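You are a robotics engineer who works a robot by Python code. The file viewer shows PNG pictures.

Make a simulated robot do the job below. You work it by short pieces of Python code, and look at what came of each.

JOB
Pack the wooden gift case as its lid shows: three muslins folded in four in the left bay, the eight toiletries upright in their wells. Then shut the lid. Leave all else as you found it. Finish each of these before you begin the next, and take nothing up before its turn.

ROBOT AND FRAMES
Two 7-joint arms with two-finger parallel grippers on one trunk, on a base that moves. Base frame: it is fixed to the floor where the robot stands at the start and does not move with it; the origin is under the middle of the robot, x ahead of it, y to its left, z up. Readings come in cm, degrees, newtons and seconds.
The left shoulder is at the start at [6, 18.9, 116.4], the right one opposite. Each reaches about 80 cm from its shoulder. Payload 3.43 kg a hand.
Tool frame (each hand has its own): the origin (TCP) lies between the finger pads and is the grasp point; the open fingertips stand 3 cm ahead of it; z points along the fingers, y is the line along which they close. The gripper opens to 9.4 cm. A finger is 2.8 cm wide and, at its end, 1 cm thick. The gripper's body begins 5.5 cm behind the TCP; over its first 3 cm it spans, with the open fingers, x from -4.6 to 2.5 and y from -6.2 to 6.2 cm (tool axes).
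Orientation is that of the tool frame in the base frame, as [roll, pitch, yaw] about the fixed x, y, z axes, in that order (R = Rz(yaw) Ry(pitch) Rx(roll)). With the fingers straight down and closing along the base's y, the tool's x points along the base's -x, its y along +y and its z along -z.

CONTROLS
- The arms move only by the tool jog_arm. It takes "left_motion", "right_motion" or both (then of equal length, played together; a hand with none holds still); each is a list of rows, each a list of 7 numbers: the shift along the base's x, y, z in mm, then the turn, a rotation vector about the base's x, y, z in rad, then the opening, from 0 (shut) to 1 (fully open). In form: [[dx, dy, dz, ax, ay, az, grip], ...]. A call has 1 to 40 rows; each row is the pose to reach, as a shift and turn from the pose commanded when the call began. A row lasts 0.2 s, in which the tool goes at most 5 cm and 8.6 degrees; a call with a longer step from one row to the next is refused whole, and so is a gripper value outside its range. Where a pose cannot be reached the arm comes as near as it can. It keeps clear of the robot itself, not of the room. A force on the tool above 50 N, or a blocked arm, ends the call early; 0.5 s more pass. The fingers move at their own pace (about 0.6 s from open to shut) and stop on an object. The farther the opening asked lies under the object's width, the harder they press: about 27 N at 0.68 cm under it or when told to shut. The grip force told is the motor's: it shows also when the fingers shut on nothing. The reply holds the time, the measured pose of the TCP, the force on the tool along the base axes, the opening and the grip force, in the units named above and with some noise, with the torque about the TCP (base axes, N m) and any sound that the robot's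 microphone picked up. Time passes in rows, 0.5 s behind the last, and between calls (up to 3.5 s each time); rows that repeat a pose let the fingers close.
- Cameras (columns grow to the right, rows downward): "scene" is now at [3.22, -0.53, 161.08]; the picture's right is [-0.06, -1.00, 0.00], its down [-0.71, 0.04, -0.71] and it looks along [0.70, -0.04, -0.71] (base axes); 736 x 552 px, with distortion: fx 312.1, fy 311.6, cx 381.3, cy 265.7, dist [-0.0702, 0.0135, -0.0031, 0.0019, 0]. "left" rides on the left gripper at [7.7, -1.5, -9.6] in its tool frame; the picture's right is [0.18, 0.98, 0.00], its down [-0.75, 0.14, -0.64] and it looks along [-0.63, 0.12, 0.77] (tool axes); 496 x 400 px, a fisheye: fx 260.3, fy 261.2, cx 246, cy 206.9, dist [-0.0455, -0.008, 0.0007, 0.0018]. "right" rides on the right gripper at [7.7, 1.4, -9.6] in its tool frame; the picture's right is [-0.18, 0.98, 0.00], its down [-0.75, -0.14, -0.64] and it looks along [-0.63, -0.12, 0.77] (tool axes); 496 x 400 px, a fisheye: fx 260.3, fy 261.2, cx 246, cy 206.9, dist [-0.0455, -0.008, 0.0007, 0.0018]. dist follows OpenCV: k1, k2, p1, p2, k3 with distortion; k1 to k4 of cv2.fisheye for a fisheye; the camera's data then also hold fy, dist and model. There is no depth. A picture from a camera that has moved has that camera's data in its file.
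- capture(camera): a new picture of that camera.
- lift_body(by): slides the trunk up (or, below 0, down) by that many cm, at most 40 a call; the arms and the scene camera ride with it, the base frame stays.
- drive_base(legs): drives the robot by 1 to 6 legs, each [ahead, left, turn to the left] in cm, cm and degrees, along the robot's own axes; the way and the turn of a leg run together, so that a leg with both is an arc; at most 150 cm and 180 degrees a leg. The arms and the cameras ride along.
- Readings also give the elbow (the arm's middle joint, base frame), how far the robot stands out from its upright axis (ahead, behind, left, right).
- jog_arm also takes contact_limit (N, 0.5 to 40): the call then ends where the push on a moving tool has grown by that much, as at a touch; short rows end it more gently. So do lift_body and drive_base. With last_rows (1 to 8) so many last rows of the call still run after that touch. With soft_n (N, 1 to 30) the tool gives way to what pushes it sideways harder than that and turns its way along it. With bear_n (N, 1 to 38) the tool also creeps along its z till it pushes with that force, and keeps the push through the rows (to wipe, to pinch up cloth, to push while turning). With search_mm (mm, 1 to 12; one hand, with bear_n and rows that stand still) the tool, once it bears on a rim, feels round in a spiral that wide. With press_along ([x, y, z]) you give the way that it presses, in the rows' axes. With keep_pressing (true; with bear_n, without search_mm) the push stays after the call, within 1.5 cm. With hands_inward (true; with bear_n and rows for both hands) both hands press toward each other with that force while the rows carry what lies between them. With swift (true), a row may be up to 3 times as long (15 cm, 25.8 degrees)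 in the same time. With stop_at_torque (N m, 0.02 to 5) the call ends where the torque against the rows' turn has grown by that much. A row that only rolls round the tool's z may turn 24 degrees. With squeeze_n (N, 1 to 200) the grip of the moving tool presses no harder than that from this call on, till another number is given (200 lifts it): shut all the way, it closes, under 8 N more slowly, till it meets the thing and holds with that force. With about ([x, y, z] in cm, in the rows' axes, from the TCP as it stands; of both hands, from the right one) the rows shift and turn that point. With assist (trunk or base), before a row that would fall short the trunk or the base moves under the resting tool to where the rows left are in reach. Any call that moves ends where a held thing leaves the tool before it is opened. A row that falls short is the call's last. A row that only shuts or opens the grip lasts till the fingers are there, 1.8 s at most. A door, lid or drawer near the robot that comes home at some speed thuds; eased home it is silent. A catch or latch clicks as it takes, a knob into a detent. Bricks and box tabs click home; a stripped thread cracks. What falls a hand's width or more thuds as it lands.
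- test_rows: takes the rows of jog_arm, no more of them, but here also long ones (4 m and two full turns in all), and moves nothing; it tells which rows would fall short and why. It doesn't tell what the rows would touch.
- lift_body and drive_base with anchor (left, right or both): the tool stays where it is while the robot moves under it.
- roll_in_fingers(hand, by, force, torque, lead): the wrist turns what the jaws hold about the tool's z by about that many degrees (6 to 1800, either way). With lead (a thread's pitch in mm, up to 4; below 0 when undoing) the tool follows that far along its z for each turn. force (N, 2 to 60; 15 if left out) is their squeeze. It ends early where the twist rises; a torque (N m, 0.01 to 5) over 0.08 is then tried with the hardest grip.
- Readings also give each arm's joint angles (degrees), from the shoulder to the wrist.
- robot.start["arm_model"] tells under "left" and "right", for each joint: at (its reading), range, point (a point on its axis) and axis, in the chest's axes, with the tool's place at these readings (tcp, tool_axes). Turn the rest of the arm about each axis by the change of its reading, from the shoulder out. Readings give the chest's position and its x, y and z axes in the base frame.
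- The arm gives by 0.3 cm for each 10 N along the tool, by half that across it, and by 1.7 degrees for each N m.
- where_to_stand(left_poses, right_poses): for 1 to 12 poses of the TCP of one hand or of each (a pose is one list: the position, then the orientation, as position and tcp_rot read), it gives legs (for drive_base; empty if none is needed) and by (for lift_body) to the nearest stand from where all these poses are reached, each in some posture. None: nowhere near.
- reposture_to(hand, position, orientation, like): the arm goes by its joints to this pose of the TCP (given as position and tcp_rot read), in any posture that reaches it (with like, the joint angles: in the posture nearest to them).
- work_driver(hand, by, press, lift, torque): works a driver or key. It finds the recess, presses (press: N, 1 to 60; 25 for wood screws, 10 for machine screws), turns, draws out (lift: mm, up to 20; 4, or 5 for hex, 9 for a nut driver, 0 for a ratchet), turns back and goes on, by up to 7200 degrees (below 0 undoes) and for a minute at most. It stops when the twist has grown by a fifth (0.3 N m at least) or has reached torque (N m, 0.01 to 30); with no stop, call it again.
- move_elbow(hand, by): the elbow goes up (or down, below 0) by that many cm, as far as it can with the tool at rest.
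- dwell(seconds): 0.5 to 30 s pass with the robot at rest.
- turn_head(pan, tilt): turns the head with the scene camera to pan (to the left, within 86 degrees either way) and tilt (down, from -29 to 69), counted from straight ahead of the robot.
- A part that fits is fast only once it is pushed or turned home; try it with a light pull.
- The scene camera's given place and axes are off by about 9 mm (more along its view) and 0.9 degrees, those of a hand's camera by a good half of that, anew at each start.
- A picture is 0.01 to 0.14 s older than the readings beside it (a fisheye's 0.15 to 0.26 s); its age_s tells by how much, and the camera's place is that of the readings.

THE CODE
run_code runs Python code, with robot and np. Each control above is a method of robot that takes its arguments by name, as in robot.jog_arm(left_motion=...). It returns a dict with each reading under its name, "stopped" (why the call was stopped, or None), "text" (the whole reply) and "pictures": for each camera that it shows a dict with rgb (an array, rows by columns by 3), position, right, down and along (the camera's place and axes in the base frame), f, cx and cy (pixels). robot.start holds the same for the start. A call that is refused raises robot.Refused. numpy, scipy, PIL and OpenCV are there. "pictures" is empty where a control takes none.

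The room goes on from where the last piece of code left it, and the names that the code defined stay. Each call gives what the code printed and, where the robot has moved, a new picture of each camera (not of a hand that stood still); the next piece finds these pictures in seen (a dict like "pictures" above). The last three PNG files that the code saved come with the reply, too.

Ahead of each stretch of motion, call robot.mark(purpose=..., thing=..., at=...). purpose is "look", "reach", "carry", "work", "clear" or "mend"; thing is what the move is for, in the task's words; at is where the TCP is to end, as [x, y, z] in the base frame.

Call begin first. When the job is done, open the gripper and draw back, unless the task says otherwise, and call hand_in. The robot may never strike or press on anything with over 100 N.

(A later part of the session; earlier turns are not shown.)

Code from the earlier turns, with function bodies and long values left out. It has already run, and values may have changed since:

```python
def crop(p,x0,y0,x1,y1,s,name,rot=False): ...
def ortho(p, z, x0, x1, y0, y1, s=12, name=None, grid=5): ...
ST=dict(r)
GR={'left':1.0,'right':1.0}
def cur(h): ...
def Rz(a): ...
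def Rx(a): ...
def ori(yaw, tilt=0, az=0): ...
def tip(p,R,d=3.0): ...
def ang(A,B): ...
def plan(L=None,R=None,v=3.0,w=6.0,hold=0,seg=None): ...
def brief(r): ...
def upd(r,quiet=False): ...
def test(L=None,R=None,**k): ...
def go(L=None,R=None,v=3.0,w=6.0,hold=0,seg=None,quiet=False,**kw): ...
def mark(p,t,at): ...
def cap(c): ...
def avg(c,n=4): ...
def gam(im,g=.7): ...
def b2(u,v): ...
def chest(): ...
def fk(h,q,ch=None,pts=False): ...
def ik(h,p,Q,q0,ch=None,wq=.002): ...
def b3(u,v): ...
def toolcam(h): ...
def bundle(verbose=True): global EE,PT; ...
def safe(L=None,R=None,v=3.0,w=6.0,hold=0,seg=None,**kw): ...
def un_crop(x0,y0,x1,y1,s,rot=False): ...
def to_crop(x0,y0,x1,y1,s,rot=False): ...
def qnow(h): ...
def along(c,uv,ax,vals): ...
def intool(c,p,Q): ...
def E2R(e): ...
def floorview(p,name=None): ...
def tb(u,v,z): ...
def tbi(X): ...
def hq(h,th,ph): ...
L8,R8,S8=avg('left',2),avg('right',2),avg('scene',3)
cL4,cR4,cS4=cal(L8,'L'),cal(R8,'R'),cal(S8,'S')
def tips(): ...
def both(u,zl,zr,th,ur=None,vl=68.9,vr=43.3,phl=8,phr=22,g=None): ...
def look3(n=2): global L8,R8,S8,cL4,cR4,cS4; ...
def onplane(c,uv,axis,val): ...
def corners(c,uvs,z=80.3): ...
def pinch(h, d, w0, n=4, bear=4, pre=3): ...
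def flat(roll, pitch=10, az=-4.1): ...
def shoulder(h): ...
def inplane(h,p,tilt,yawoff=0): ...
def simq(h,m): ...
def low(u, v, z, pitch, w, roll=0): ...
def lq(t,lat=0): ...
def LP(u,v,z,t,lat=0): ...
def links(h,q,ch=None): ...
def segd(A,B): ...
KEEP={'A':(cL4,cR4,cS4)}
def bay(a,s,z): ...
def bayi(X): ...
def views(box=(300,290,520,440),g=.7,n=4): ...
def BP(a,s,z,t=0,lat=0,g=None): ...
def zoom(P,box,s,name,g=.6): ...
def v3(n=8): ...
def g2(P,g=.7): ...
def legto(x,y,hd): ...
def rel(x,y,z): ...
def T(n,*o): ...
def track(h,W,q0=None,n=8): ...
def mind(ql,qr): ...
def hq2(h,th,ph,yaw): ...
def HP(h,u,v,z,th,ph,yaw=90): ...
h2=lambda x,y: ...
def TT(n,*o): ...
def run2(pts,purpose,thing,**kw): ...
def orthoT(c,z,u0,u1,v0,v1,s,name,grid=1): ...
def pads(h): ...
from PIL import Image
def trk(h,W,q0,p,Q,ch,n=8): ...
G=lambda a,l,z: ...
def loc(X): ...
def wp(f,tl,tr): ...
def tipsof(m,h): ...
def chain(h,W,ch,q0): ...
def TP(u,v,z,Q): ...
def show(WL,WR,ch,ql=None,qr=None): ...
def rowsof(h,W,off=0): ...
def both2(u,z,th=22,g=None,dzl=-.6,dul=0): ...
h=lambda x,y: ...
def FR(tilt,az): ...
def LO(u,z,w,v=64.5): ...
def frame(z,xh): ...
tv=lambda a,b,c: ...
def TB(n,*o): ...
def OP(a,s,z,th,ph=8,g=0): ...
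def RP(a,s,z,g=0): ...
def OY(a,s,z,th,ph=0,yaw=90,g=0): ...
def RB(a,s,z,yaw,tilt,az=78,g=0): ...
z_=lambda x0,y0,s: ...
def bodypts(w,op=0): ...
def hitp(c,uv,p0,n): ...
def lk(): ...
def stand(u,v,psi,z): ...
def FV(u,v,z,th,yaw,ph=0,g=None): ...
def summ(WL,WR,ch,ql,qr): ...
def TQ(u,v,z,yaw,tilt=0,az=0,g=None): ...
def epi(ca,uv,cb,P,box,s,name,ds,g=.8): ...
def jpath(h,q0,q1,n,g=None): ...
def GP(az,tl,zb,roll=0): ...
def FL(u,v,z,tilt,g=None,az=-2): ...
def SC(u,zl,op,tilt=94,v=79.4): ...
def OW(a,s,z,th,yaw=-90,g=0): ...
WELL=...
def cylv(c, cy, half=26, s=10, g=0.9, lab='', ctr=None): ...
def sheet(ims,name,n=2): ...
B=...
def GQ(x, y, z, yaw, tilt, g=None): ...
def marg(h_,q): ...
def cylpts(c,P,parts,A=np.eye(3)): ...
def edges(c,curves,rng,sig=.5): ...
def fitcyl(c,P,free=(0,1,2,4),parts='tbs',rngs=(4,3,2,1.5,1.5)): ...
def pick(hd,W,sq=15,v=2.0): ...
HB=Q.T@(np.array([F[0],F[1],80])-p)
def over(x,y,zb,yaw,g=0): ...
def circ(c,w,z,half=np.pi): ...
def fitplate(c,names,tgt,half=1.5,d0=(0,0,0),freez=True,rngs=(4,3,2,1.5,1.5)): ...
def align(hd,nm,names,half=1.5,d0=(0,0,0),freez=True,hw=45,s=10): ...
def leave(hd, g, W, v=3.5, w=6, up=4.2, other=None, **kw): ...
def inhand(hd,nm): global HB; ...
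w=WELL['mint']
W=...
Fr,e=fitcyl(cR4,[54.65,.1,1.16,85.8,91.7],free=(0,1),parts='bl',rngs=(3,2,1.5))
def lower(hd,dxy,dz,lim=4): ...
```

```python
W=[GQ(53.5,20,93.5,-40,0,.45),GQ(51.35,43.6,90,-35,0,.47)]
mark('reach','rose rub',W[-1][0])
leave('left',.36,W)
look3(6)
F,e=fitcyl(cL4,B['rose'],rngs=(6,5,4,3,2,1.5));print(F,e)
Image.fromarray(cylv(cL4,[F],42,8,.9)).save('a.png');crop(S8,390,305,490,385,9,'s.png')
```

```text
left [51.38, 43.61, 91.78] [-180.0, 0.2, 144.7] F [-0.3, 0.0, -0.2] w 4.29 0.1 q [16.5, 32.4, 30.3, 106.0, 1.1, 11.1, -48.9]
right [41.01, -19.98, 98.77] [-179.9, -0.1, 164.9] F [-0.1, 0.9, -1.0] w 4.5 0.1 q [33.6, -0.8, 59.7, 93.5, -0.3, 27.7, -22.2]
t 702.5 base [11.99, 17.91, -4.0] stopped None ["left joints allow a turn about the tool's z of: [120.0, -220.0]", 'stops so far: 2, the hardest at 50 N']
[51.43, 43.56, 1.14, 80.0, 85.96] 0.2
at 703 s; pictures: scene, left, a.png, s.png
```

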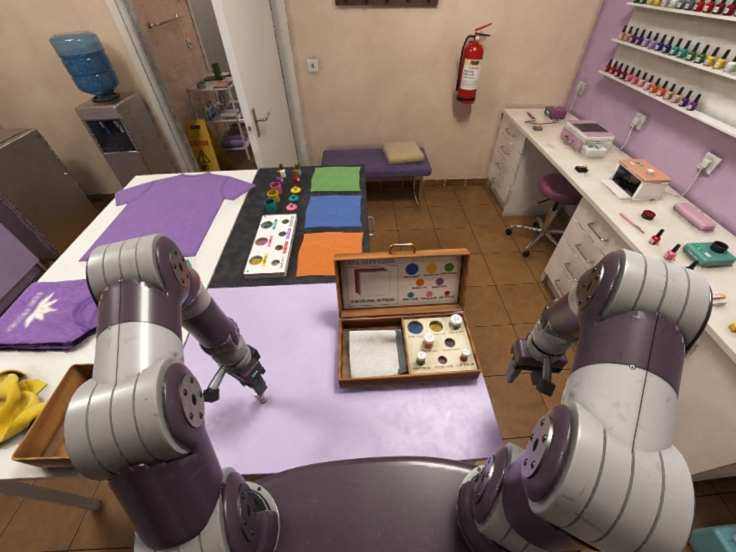

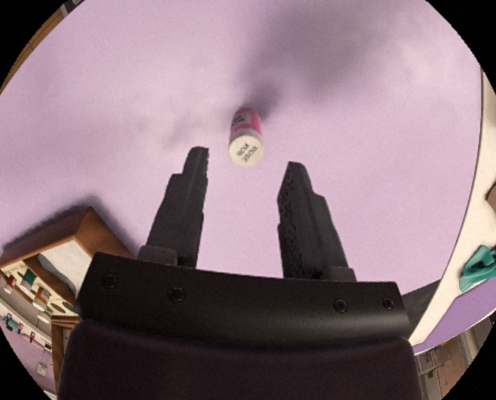

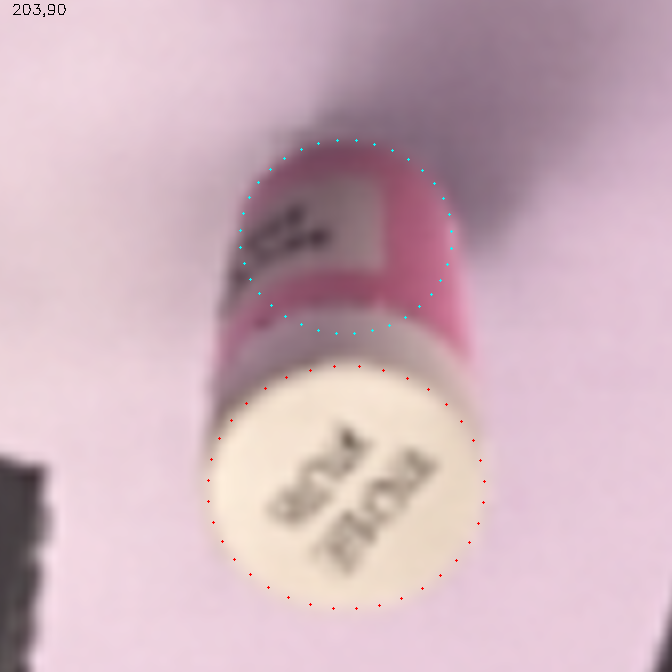

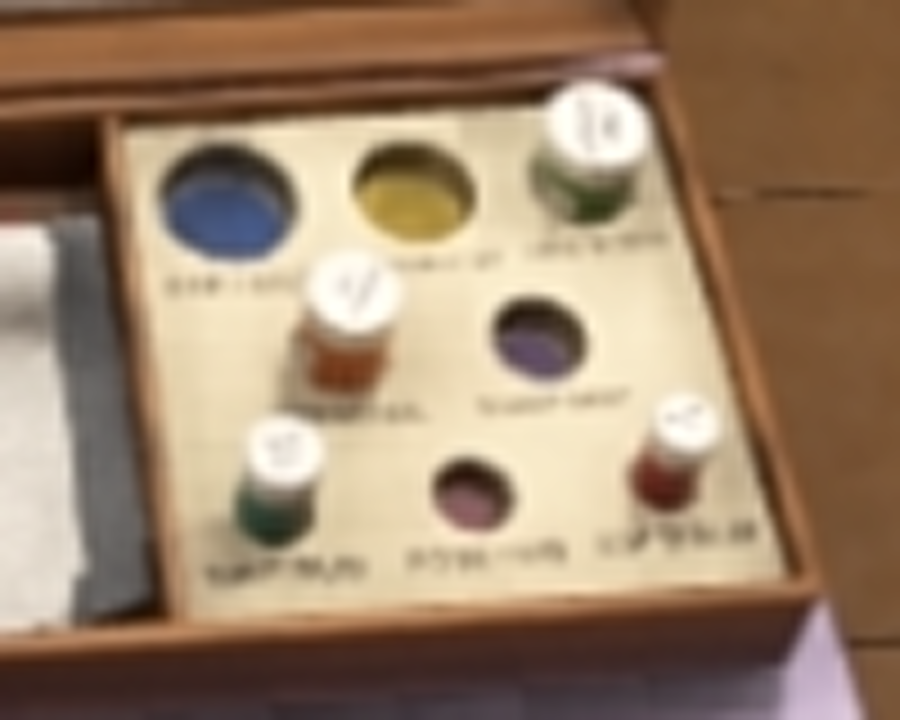

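```python
F[2]=1.16;B['rose']=F
W=[GQ(F[0]+.05,F[1]+.08,84.9,-35,0,.47)]
mark('reach','rose rub',W[-1][0])
pick('left',W)
look3(6);inhand('left','rose')
w=WELL['rose']
W=[over(51.3,43.2,83,-35),over(50.5,36,87.3,-36),over(49.3,12,88,-40),over(49.8,-1.5,87.8,-45),over(53,-6,86.8,-45),over(w[0]+.28,w[1]-.4,85.8,-45)]
print(robot.test_rows(**plan(L=W,v=3.3))['text'])
pr=cur('right');show([a[:2] for a in W[2:]],[pr]*4,chest())
```

```text
left [51.43, 43.63, 86.67] [-179.8, -0.1, 145.3] F [-0.3, 0.0, 0.0] w 2.28 13.2 q [16.4, 40.9, 32.5, 100.1, 0.7, 6.6, -47.9]
right [41.01, -19.98, 98.77] [-179.9, -0.1, 164.9] F [-0.1, 0.7, -1.0] w 4.5 0.1 q [33.6, -0.8, 59.7, 93.5, -0.2, 27.7, -22.2]
t 705.0 base [11.99, 17.91, -4.0] stopped None ["left joints allow a turn about the tool's z of: [120.0, -220.0]", 'stops so far: 2, the hardest at 50 N']
[51.34, 43.61, 1.16, 80.0, 85.96] 0.22
in hand [ 0.05 -0.04  6.67]
every row is in reach
   [-35  36  23  97   0  24  -1] 0 [ 33  -1  60  93   0  28 -22] 0 30.8
   [-47  53  13  73   0  40   6] 0 [ 33  -1  60  93   0  28 -22] 0 20.1
   [-47  68   5  55   0  52   6] 0 [ 33  -1  60  93   0  28 -22] 0 18.6
   [-47  81 -12  56   0  55   6] 0.15 [ 33  -1  60  93   0  28 -22] 0 18.4
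at 705 s; pictures: scene, left, a.png
```

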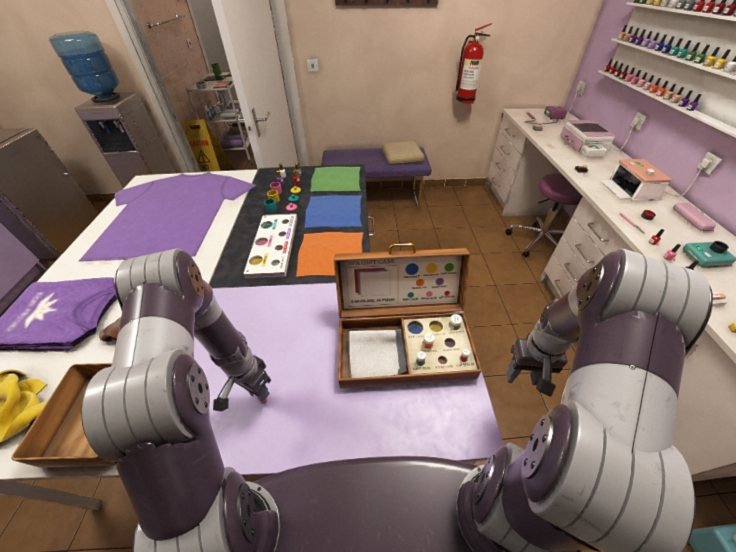

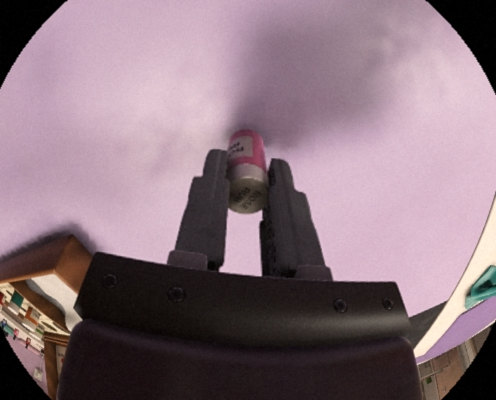

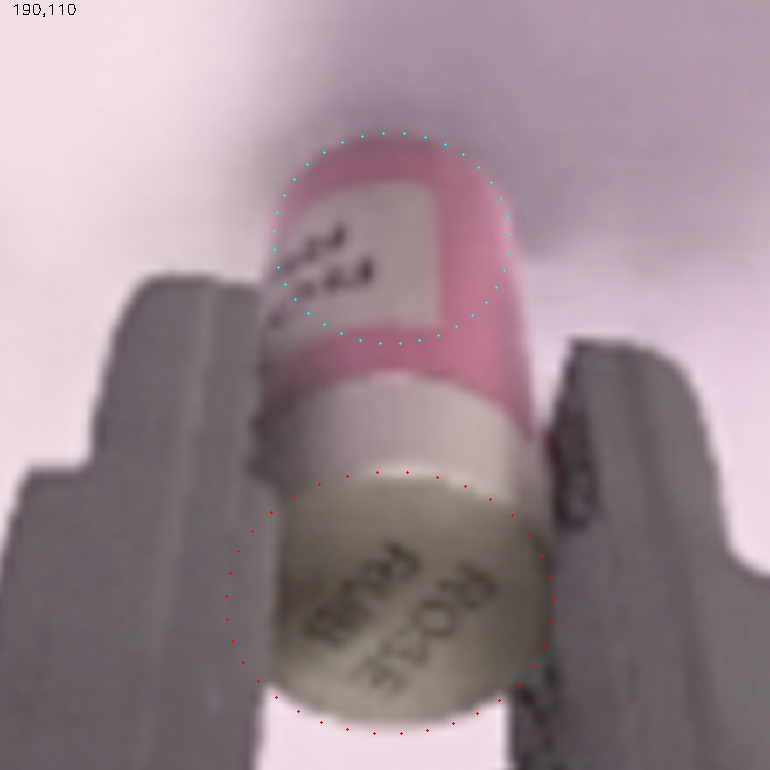

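```python
mark('carry','rose rub',over(w[0],w[1],82.1,-45)[0])
go(L=W,v=3.3,hold=2)
look3(6)
print(fitplate(cL4,[],'rose',1.5,(.28,-.35,.1),False,rngs=(4,3,2,1.5)))
p,Q=cur('left');X=p+Q@HB
Fl,e=fitcyl(cL4,[X[0],X[1],1.16,X[2],X[2]+5.96],free=(0,1),parts='bl',rngs=(3,2,1.5));print(Fl,e)
Fr,e=fitcyl(cR4,[X[0]-.2,X[1]+.55,1.16,X[2],X[2]+5.96],free=(0,1),parts='bl',rngs=(3,2,1.5));print(Fr,e)
print(fitplate(cR4,[],'rose',2.5,(0,0.08,0),False,rngs=(3,2,1.5)))
sheet([cylv(cL4,[Fl],40,7,.8),cylv(cR4,[Fr],40,7,.6)],'a.png',2)
```

```text
left [54.63, -7.06, 92.45] [179.7, 0.3, 134.9] F [-0.4, -0.2, -0.3] w 2.28 12.4 q [-47.0, 73.6, 3.4, 46.8, -0.3, 55.8, 6.0]
right [41.01, -20.07, 98.74] [-179.9, -0.2, 164.9] F [-0.1, 0.6, -0.6] w 4.5 0.1 q [33.5, -1.0, 59.7, 93.6, -0.3, 27.7, -22.0]
t 709.5 base [11.99, 17.91, -4.0] stopped None ["left joints allow a turn about the tool's z of: [170.0, -160.0]", 'stops so far: 2, the hardest at 50 N']
(array([ 0.26, -0.35,  0.1 ]), np.float64(0.09), array([54.51, -6.95]), array([54.51, -6.95]), np.float64(84.4))
[54.61, -7.08, 1.16, 85.78, 91.74] 0.21
[54.36, -6.55, 1.16, 85.78, 91.74] 0.12
(array([-0.03,  0.05, -0.  ]), np.float64(0.1), array([54.22, -6.55]), array([54.22, -6.55]), np.float64(84.3))
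at 709 s; pictures: scene, left, a.png
```

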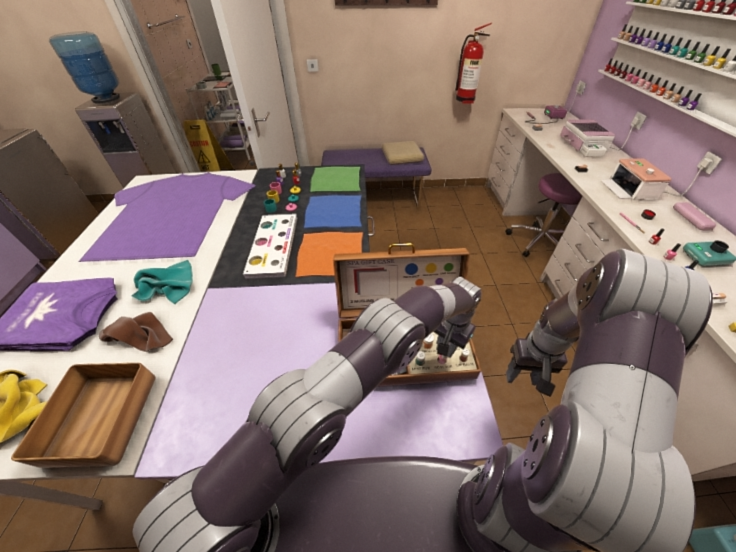

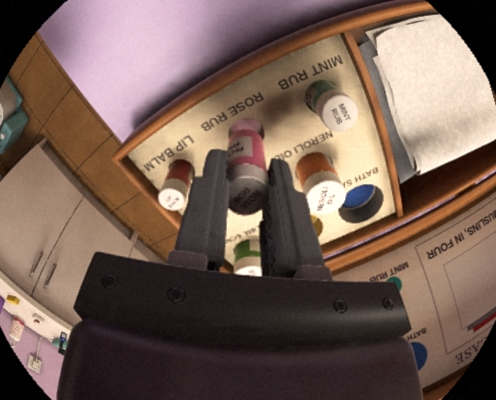

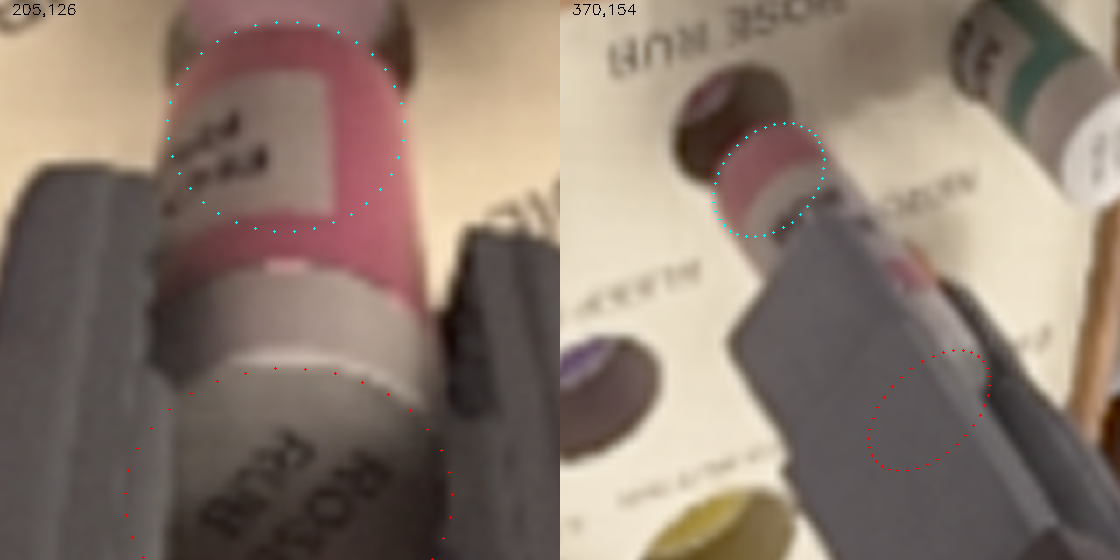

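```python
mark('carry','rose rub',over(54.52,-6.96,82.1,-45)[0])
lower('left',(-.08,.10),3.8)
look3(3);zoom(L8,(100,60,400,300),3,'l.png',.8)
```

```text
left [54.59, -7.0, 88.75] [179.8, 0.3, 134.9] F [-1.2, 0.4, 3.5] w 2.28 12.3 q [-46.9, 79.1, 3.3, 43.0, -0.3, 54.2, 5.9]
right [41.0, -20.07, 98.76] [-179.9, -0.1, 164.9] F [0.2, 0.7, -0.8] w 4.5 0.0 q [33.5, -1.0, 59.7, 93.6, -0.3, 27.7, -22.0]
t 711.5 base [11.99, 17.91, -4.0] stopped None ["left joints allow a turn about the tool's z of: [170.0, -160.0]", 'stops so far: 2, the hardest at 50 N']
foot at [54.56 -7.   82.08]
at 712 s; pictures: scene, left, l.png
```

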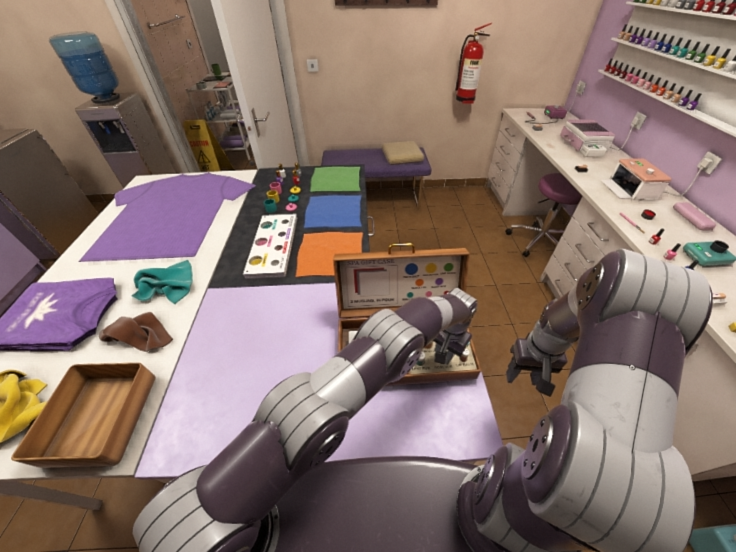

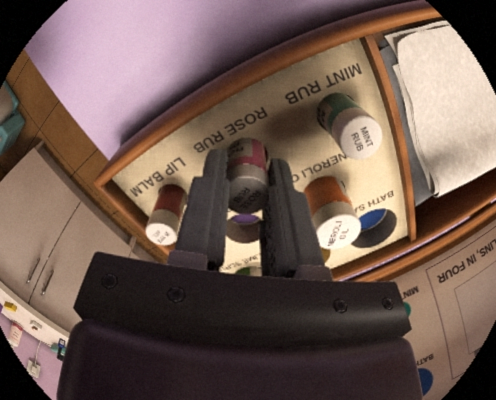

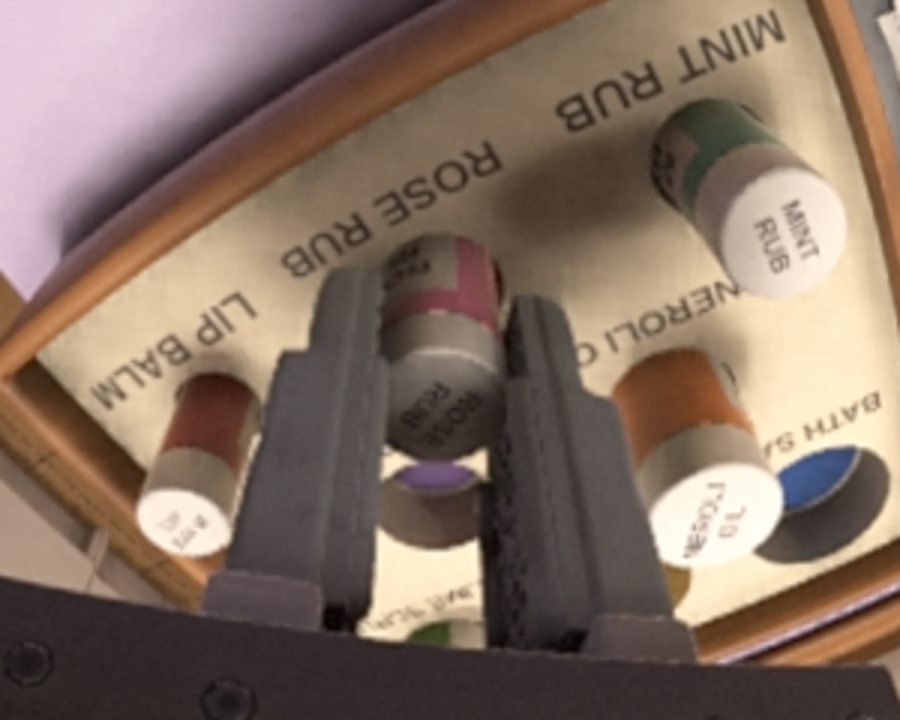

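```python
look3(6)
a=ortho(cS4,0,-20,200,-140,20,4,None,grid=20);b=ortho(cR4,0,-60,160,-140,20,4,None,grid=20)
b=np.uint8(255*(b/255.)**.7)
Image.fromarray(np.hstack([a,b])).save('a.png')
Image.fromarray(S8['rgb']).resize((1472,1104),Image.BICUBIC).save('s.png')
Image.fromarray(np.uint8(255*(R8['rgb']/255.)**.6)).resize((992,800),Image.BICUBIC).save('r.png')
print(ST['stands out'],robot.start.keys())
```

```text
[49.0, 26.0, 28.0, 42.0] dict_keys(['stopped', 'text', 'time', 'left_position', 'left_tcp_rot', 'left_wrist_force', 'left_wrist_torque', 'left_gripper_width', 'left_gripper_force', 'left_joint angles', 'left_elbow', 'right_position', 'right_tcp_rot', 'right_wrist_force', 'right_wrist_torque', 'right_gripper_width', 'right_gripper_force', 'right_joint angles', 'right_elbow', 'trunk travel left (down, up)', 'robot x, y, heading', 'stands out', 'chest position', 'chest axes', 'head pan, tilt', 'pictures', 'arm_model'])
at 712 s; pictures: a.png, s.png, r.png
```

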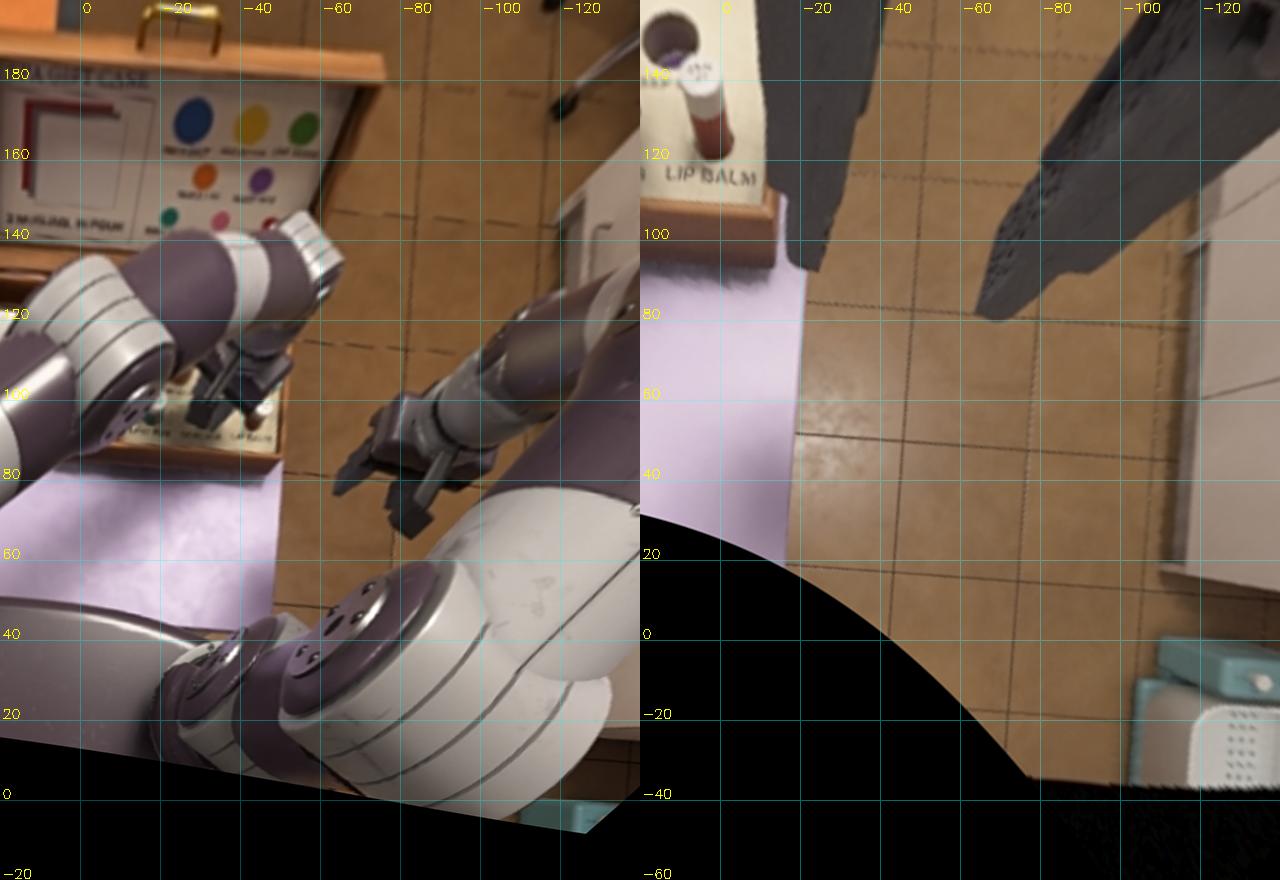

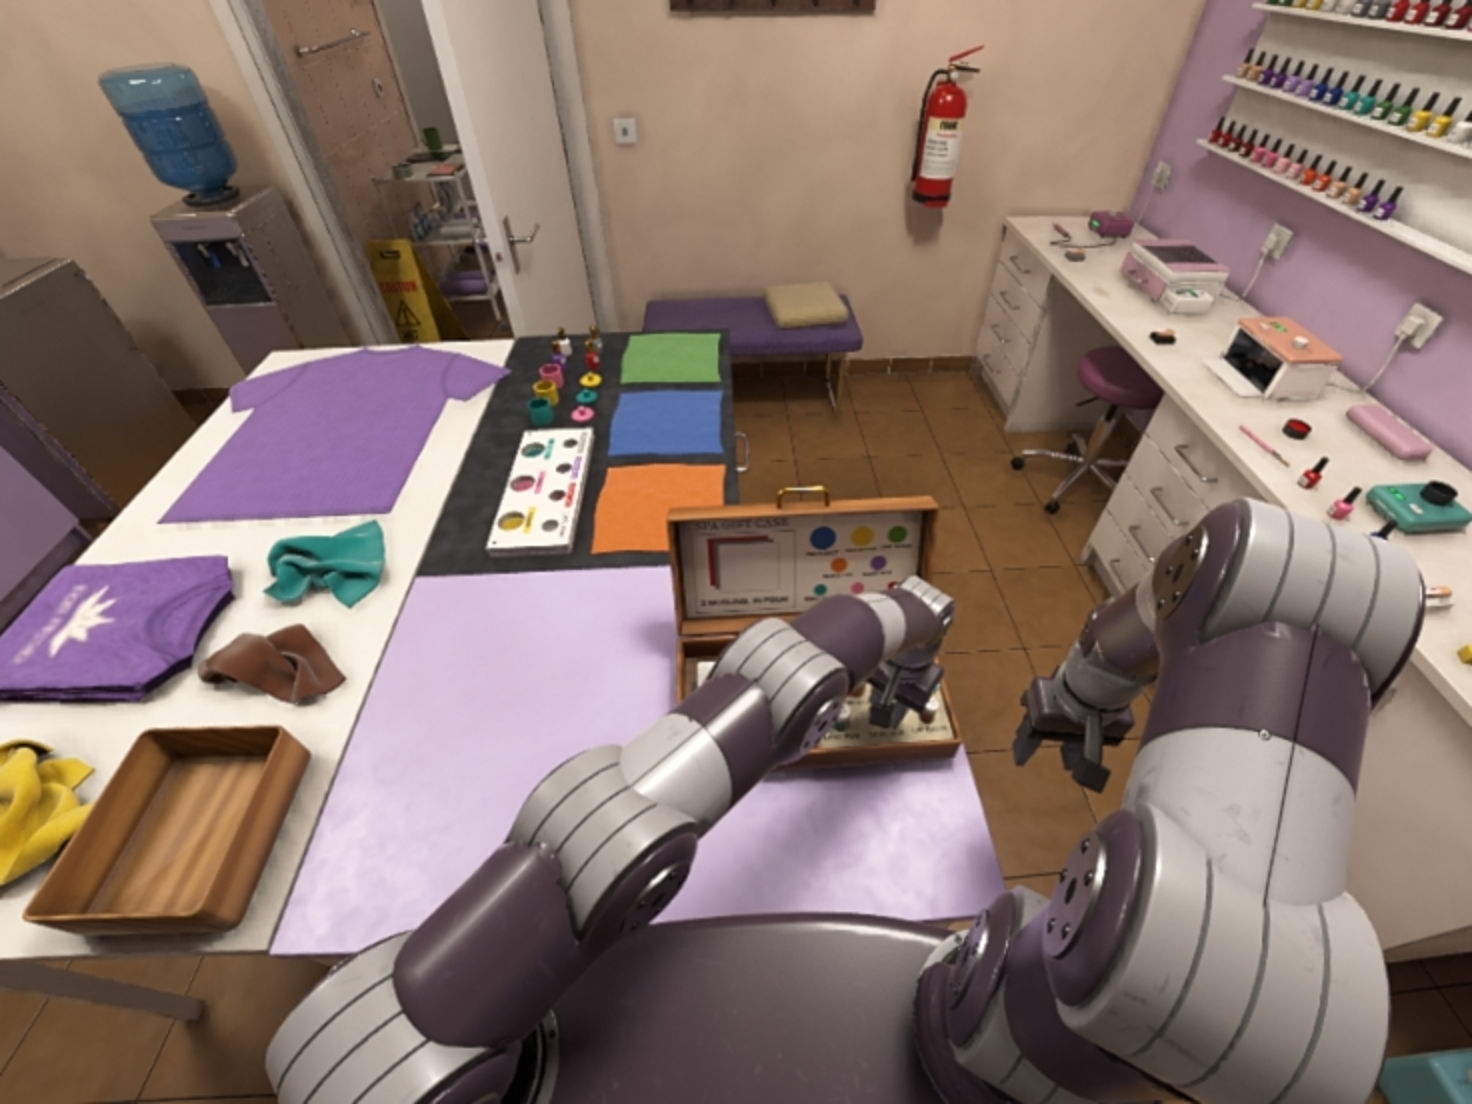

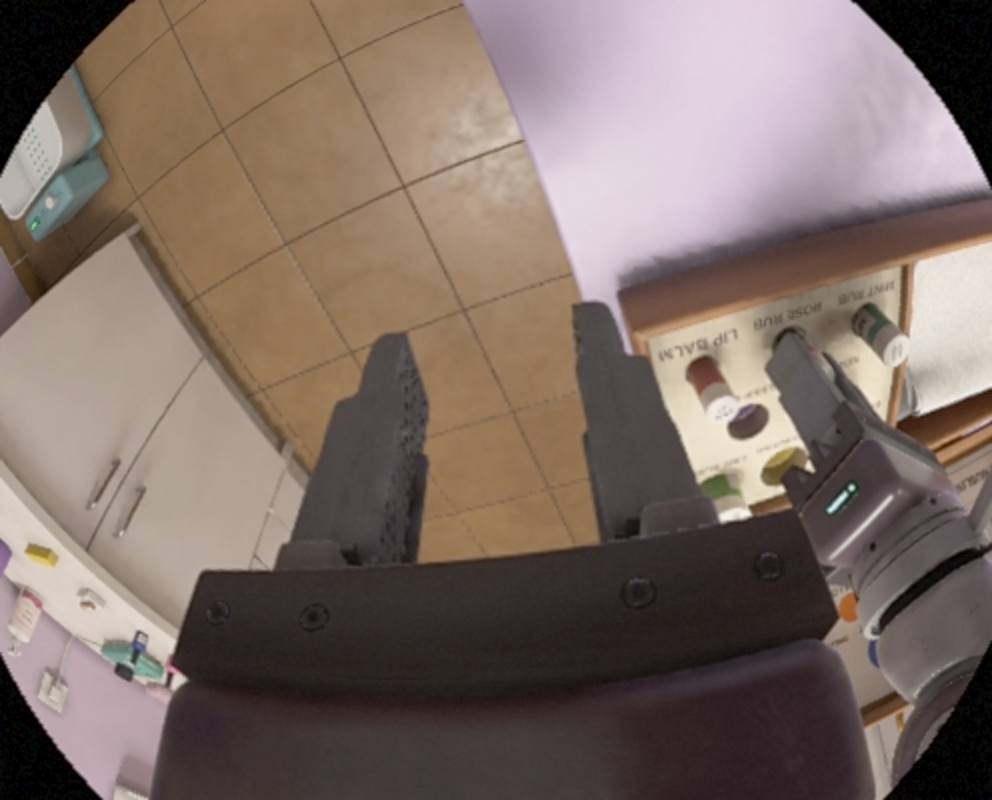

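```python
W=[GQ(51,0,95,-43,0,.4),GQ(44,22,98,-35,0,.5),GQ(40,42,99,-20,0,.6)]
mark('clear','rose rub',W[-1][0])
leave('left',.36,W,up=3.6,v=4)
print(tbi(np.array([12,17.9,0])),tbi(np.array([34,-12,0])),tbi(np.array([88.4,-20.5,0])),ST['stands out'],ST['left_elbow'],ST['right_elbow'],ST['trunk travel left (down, up)'])
look3(4);crop(S8,325,235,490,395,6,'s.png')
```

```text
left [39.9, 42.08, 100.69] [-179.7, 0.1, 159.9] F [-0.2, -0.3, 0.2] w 5.61 0.1 q [19.4, 3.0, 34.2, 132.3, 2.1, 10.6, -37.7]
right [40.97, -20.02, 98.76] [-179.9, -0.1, 164.9] F [0.0, 0.7, -0.7] w 4.5 0.2 q [33.6, -1.5, 61.5, 92.0, -0.2, 28.0, -22.2]
t 716.1 base [11.99, 17.91, -4.0] stopped None ["left joints allow a turn about the tool's z of: [140.0, -210.0]", 'stops so far: 2, the hardest at 50 N']
[-19.2  33.2 -80. ] [  4.9   5.  -80. ] [ 59.7   0.4 -80. ] [37.0, 26.0, 31.0, 42.0] [31.81, 40.0, 147.2] [28.51, -10.31, 141.62] [-77.8, 21.2]
at 716 s; pictures: scene, left, s.png
```

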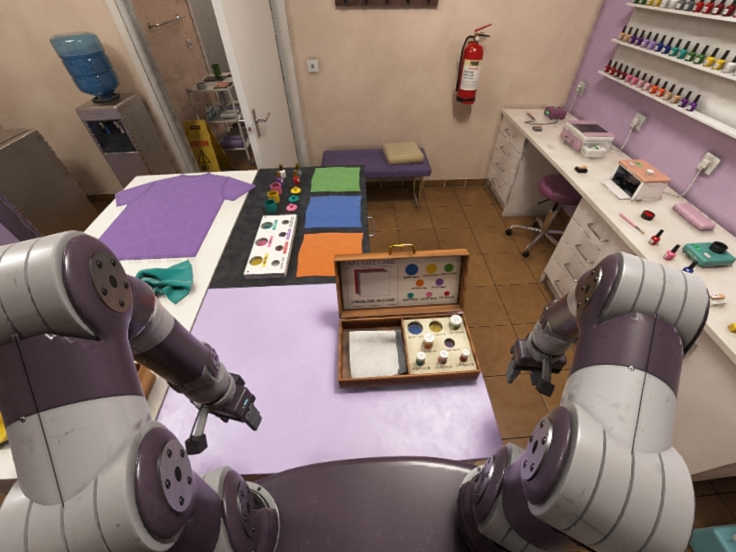

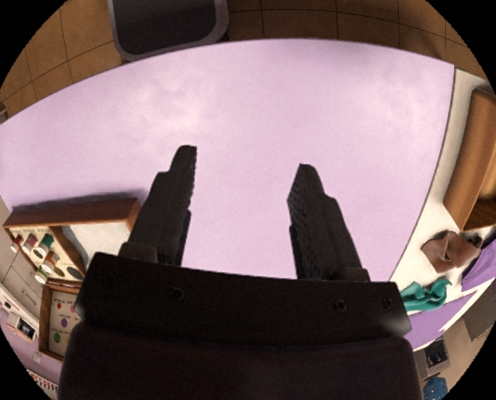

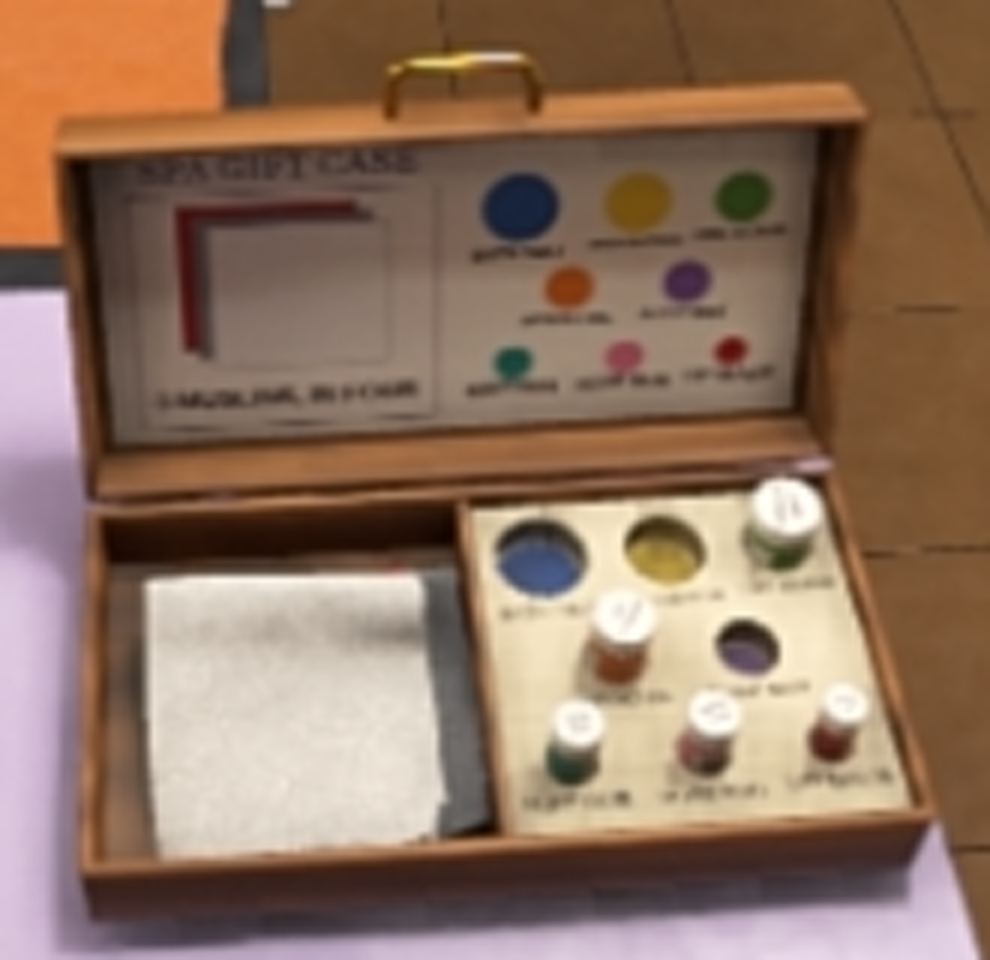

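```python
def legs(pts):
    b=np.array(ST['robot x, y, heading'],float);out=[]
    for x,y,hd in pts:
        d=Rz(-b[2])@np.array([x-b[0],y-b[1],0]);a=hd-b[2]
        if abs(a)>.3:
            hh=np.radians(a)/2;d=Rz(-a/2)@d*(hh/np.sin(hh))
        out.append([round(float(d[0]),1),round(float(d[1]),1),round(float(a),1)]);b=np.array([x,y,hd])
    return out
Lg=legs([(0.5,14,-4),(-1,-42,-4),(82,-51,86)]);print(Lg)
mark('reach','shea butter, bath salt and sleep mist behind the lid',[58,-23,100.7])
r=upd(robot.drive_base(legs=Lg))
look3(4);Image.fromarray(S8['rgb']).resize((1472,1104),Image.BICUBIC).save('s.png')
```

```text
[[-11.2, -4.7, 0.0], [2.4, -56.0, 0.0], [63.0, -68.0, 90.0]]
left [58.32, -20.63, 100.71] [-179.7, 0.1, -109.3] F [-0.1, -0.4, 0.0] w 5.61 0.0 q [19.3, 3.1, 34.1, 132.3, 1.4, 10.6, -36.9]
right [120.4, -18.77, 98.77] [-179.9, -0.1, -104.3] F [-0.6, 0.0, -0.7] w 4.5 0.0 q [33.7, -1.5, 61.5, 92.0, -0.3, 27.9, -22.2]
t 724.7 base [82.87, -48.7, 86.9] stopped None ['stops so far: 2, the hardest at 50 N', 'cut short: leg 3']
at 725 s; pictures: scene, right, left, s.png
```

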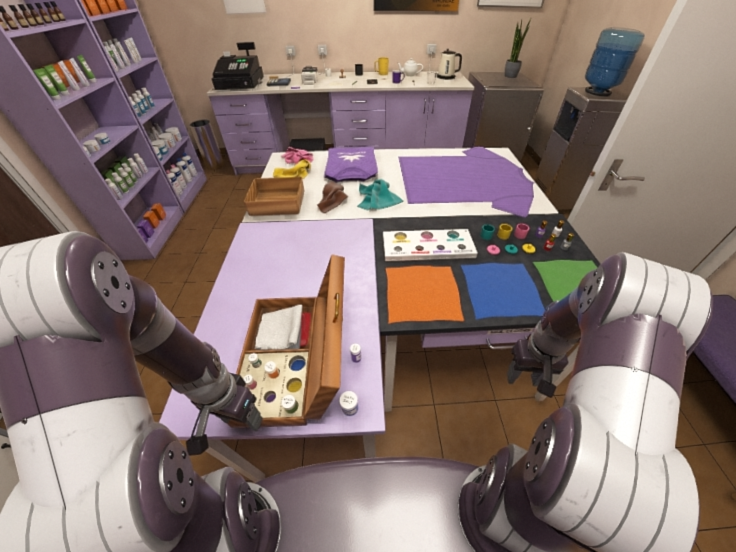

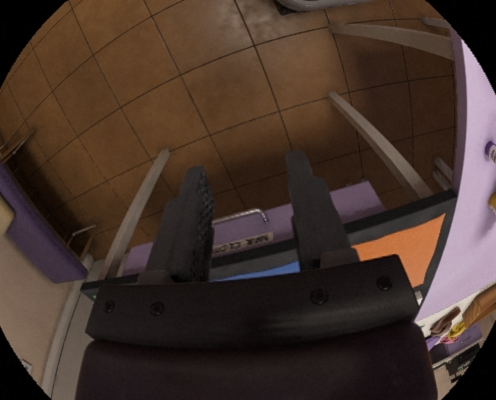

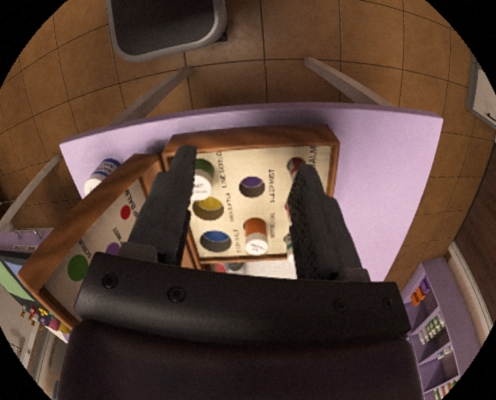

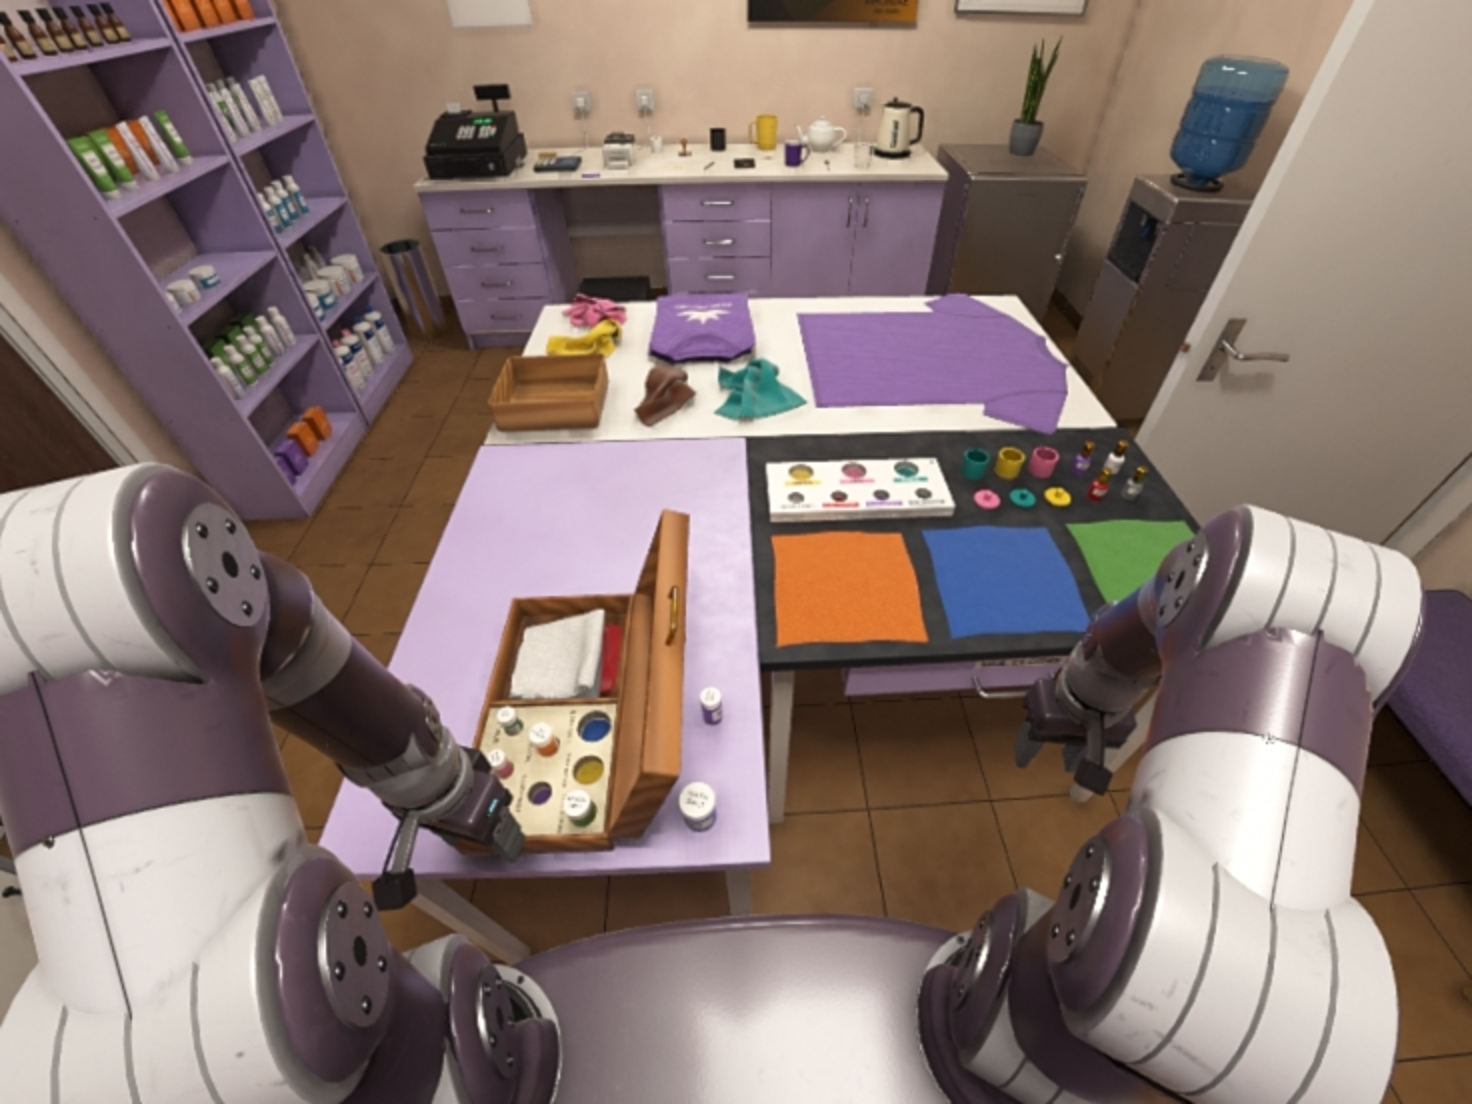

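```python
print(r['text'])
look3(8);KEEP['Side']=(dict(cL4),dict(cR4),dict(cS4))
zoom(S8,(225,245,395,445),5,'s.png',1.)
zoom(R8,(416,90,496,290),5,'r.png',.7)
zoom(L8,(10,100,360,340),3,'l.png',.7)
```

```text
time: 724.7
left_position: [58.32, -20.63, 100.71]
left_tcp_rot: [-179.7, 0.1, -109.3]
left_wrist_force: [-0.1, -0.4, 0.0]
left_wrist_torque: [0.05, 0.01, 0.0]
left_gripper_width: 5.61
left_gripper_force: 0.0
left_joint angles: [19.3, 3.1, 34.1, 132.3, 1.4, 10.6, -36.9]
left_elbow: [60.6, -28.7, 147.21]
right_position: [120.4, -18.77, 98.77]
right_tcp_rot: [-179.9, -0.1, -104.3]
right_wrist_force: [-0.6, 0.0, -0.7]
right_wrist_torque: [0.01, -0.07, -0.02]
right_gripper_width: 4.5
right_gripper_force: 0.0
right_joint angles: [33.7, -1.5, 61.5, 92.0, -0.3, 27.9, -22.2]
right_elbow: [111.0, -31.4, 141.61]
trunk travel left (down, up): [-78.0, 21.0]
robot x, y, heading: [82.87, -48.7, 86.9]
stands out: [37.0, 26.0, 31.0, 42.0]
chest position: [82.78, -48.38, 120.79]
chest axes: [[0.0539, 0.9985, -0.0004], [-0.9985, 0.0539, -0.0004], [-0.0003, 0.0004, 1.0]]
head pan, tilt: [-3.6, 45.0]
stops so far: 2, the hardest at 50 N
cut short: leg 3
at 725 s; pictures: s.png, r.png, l.png
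```

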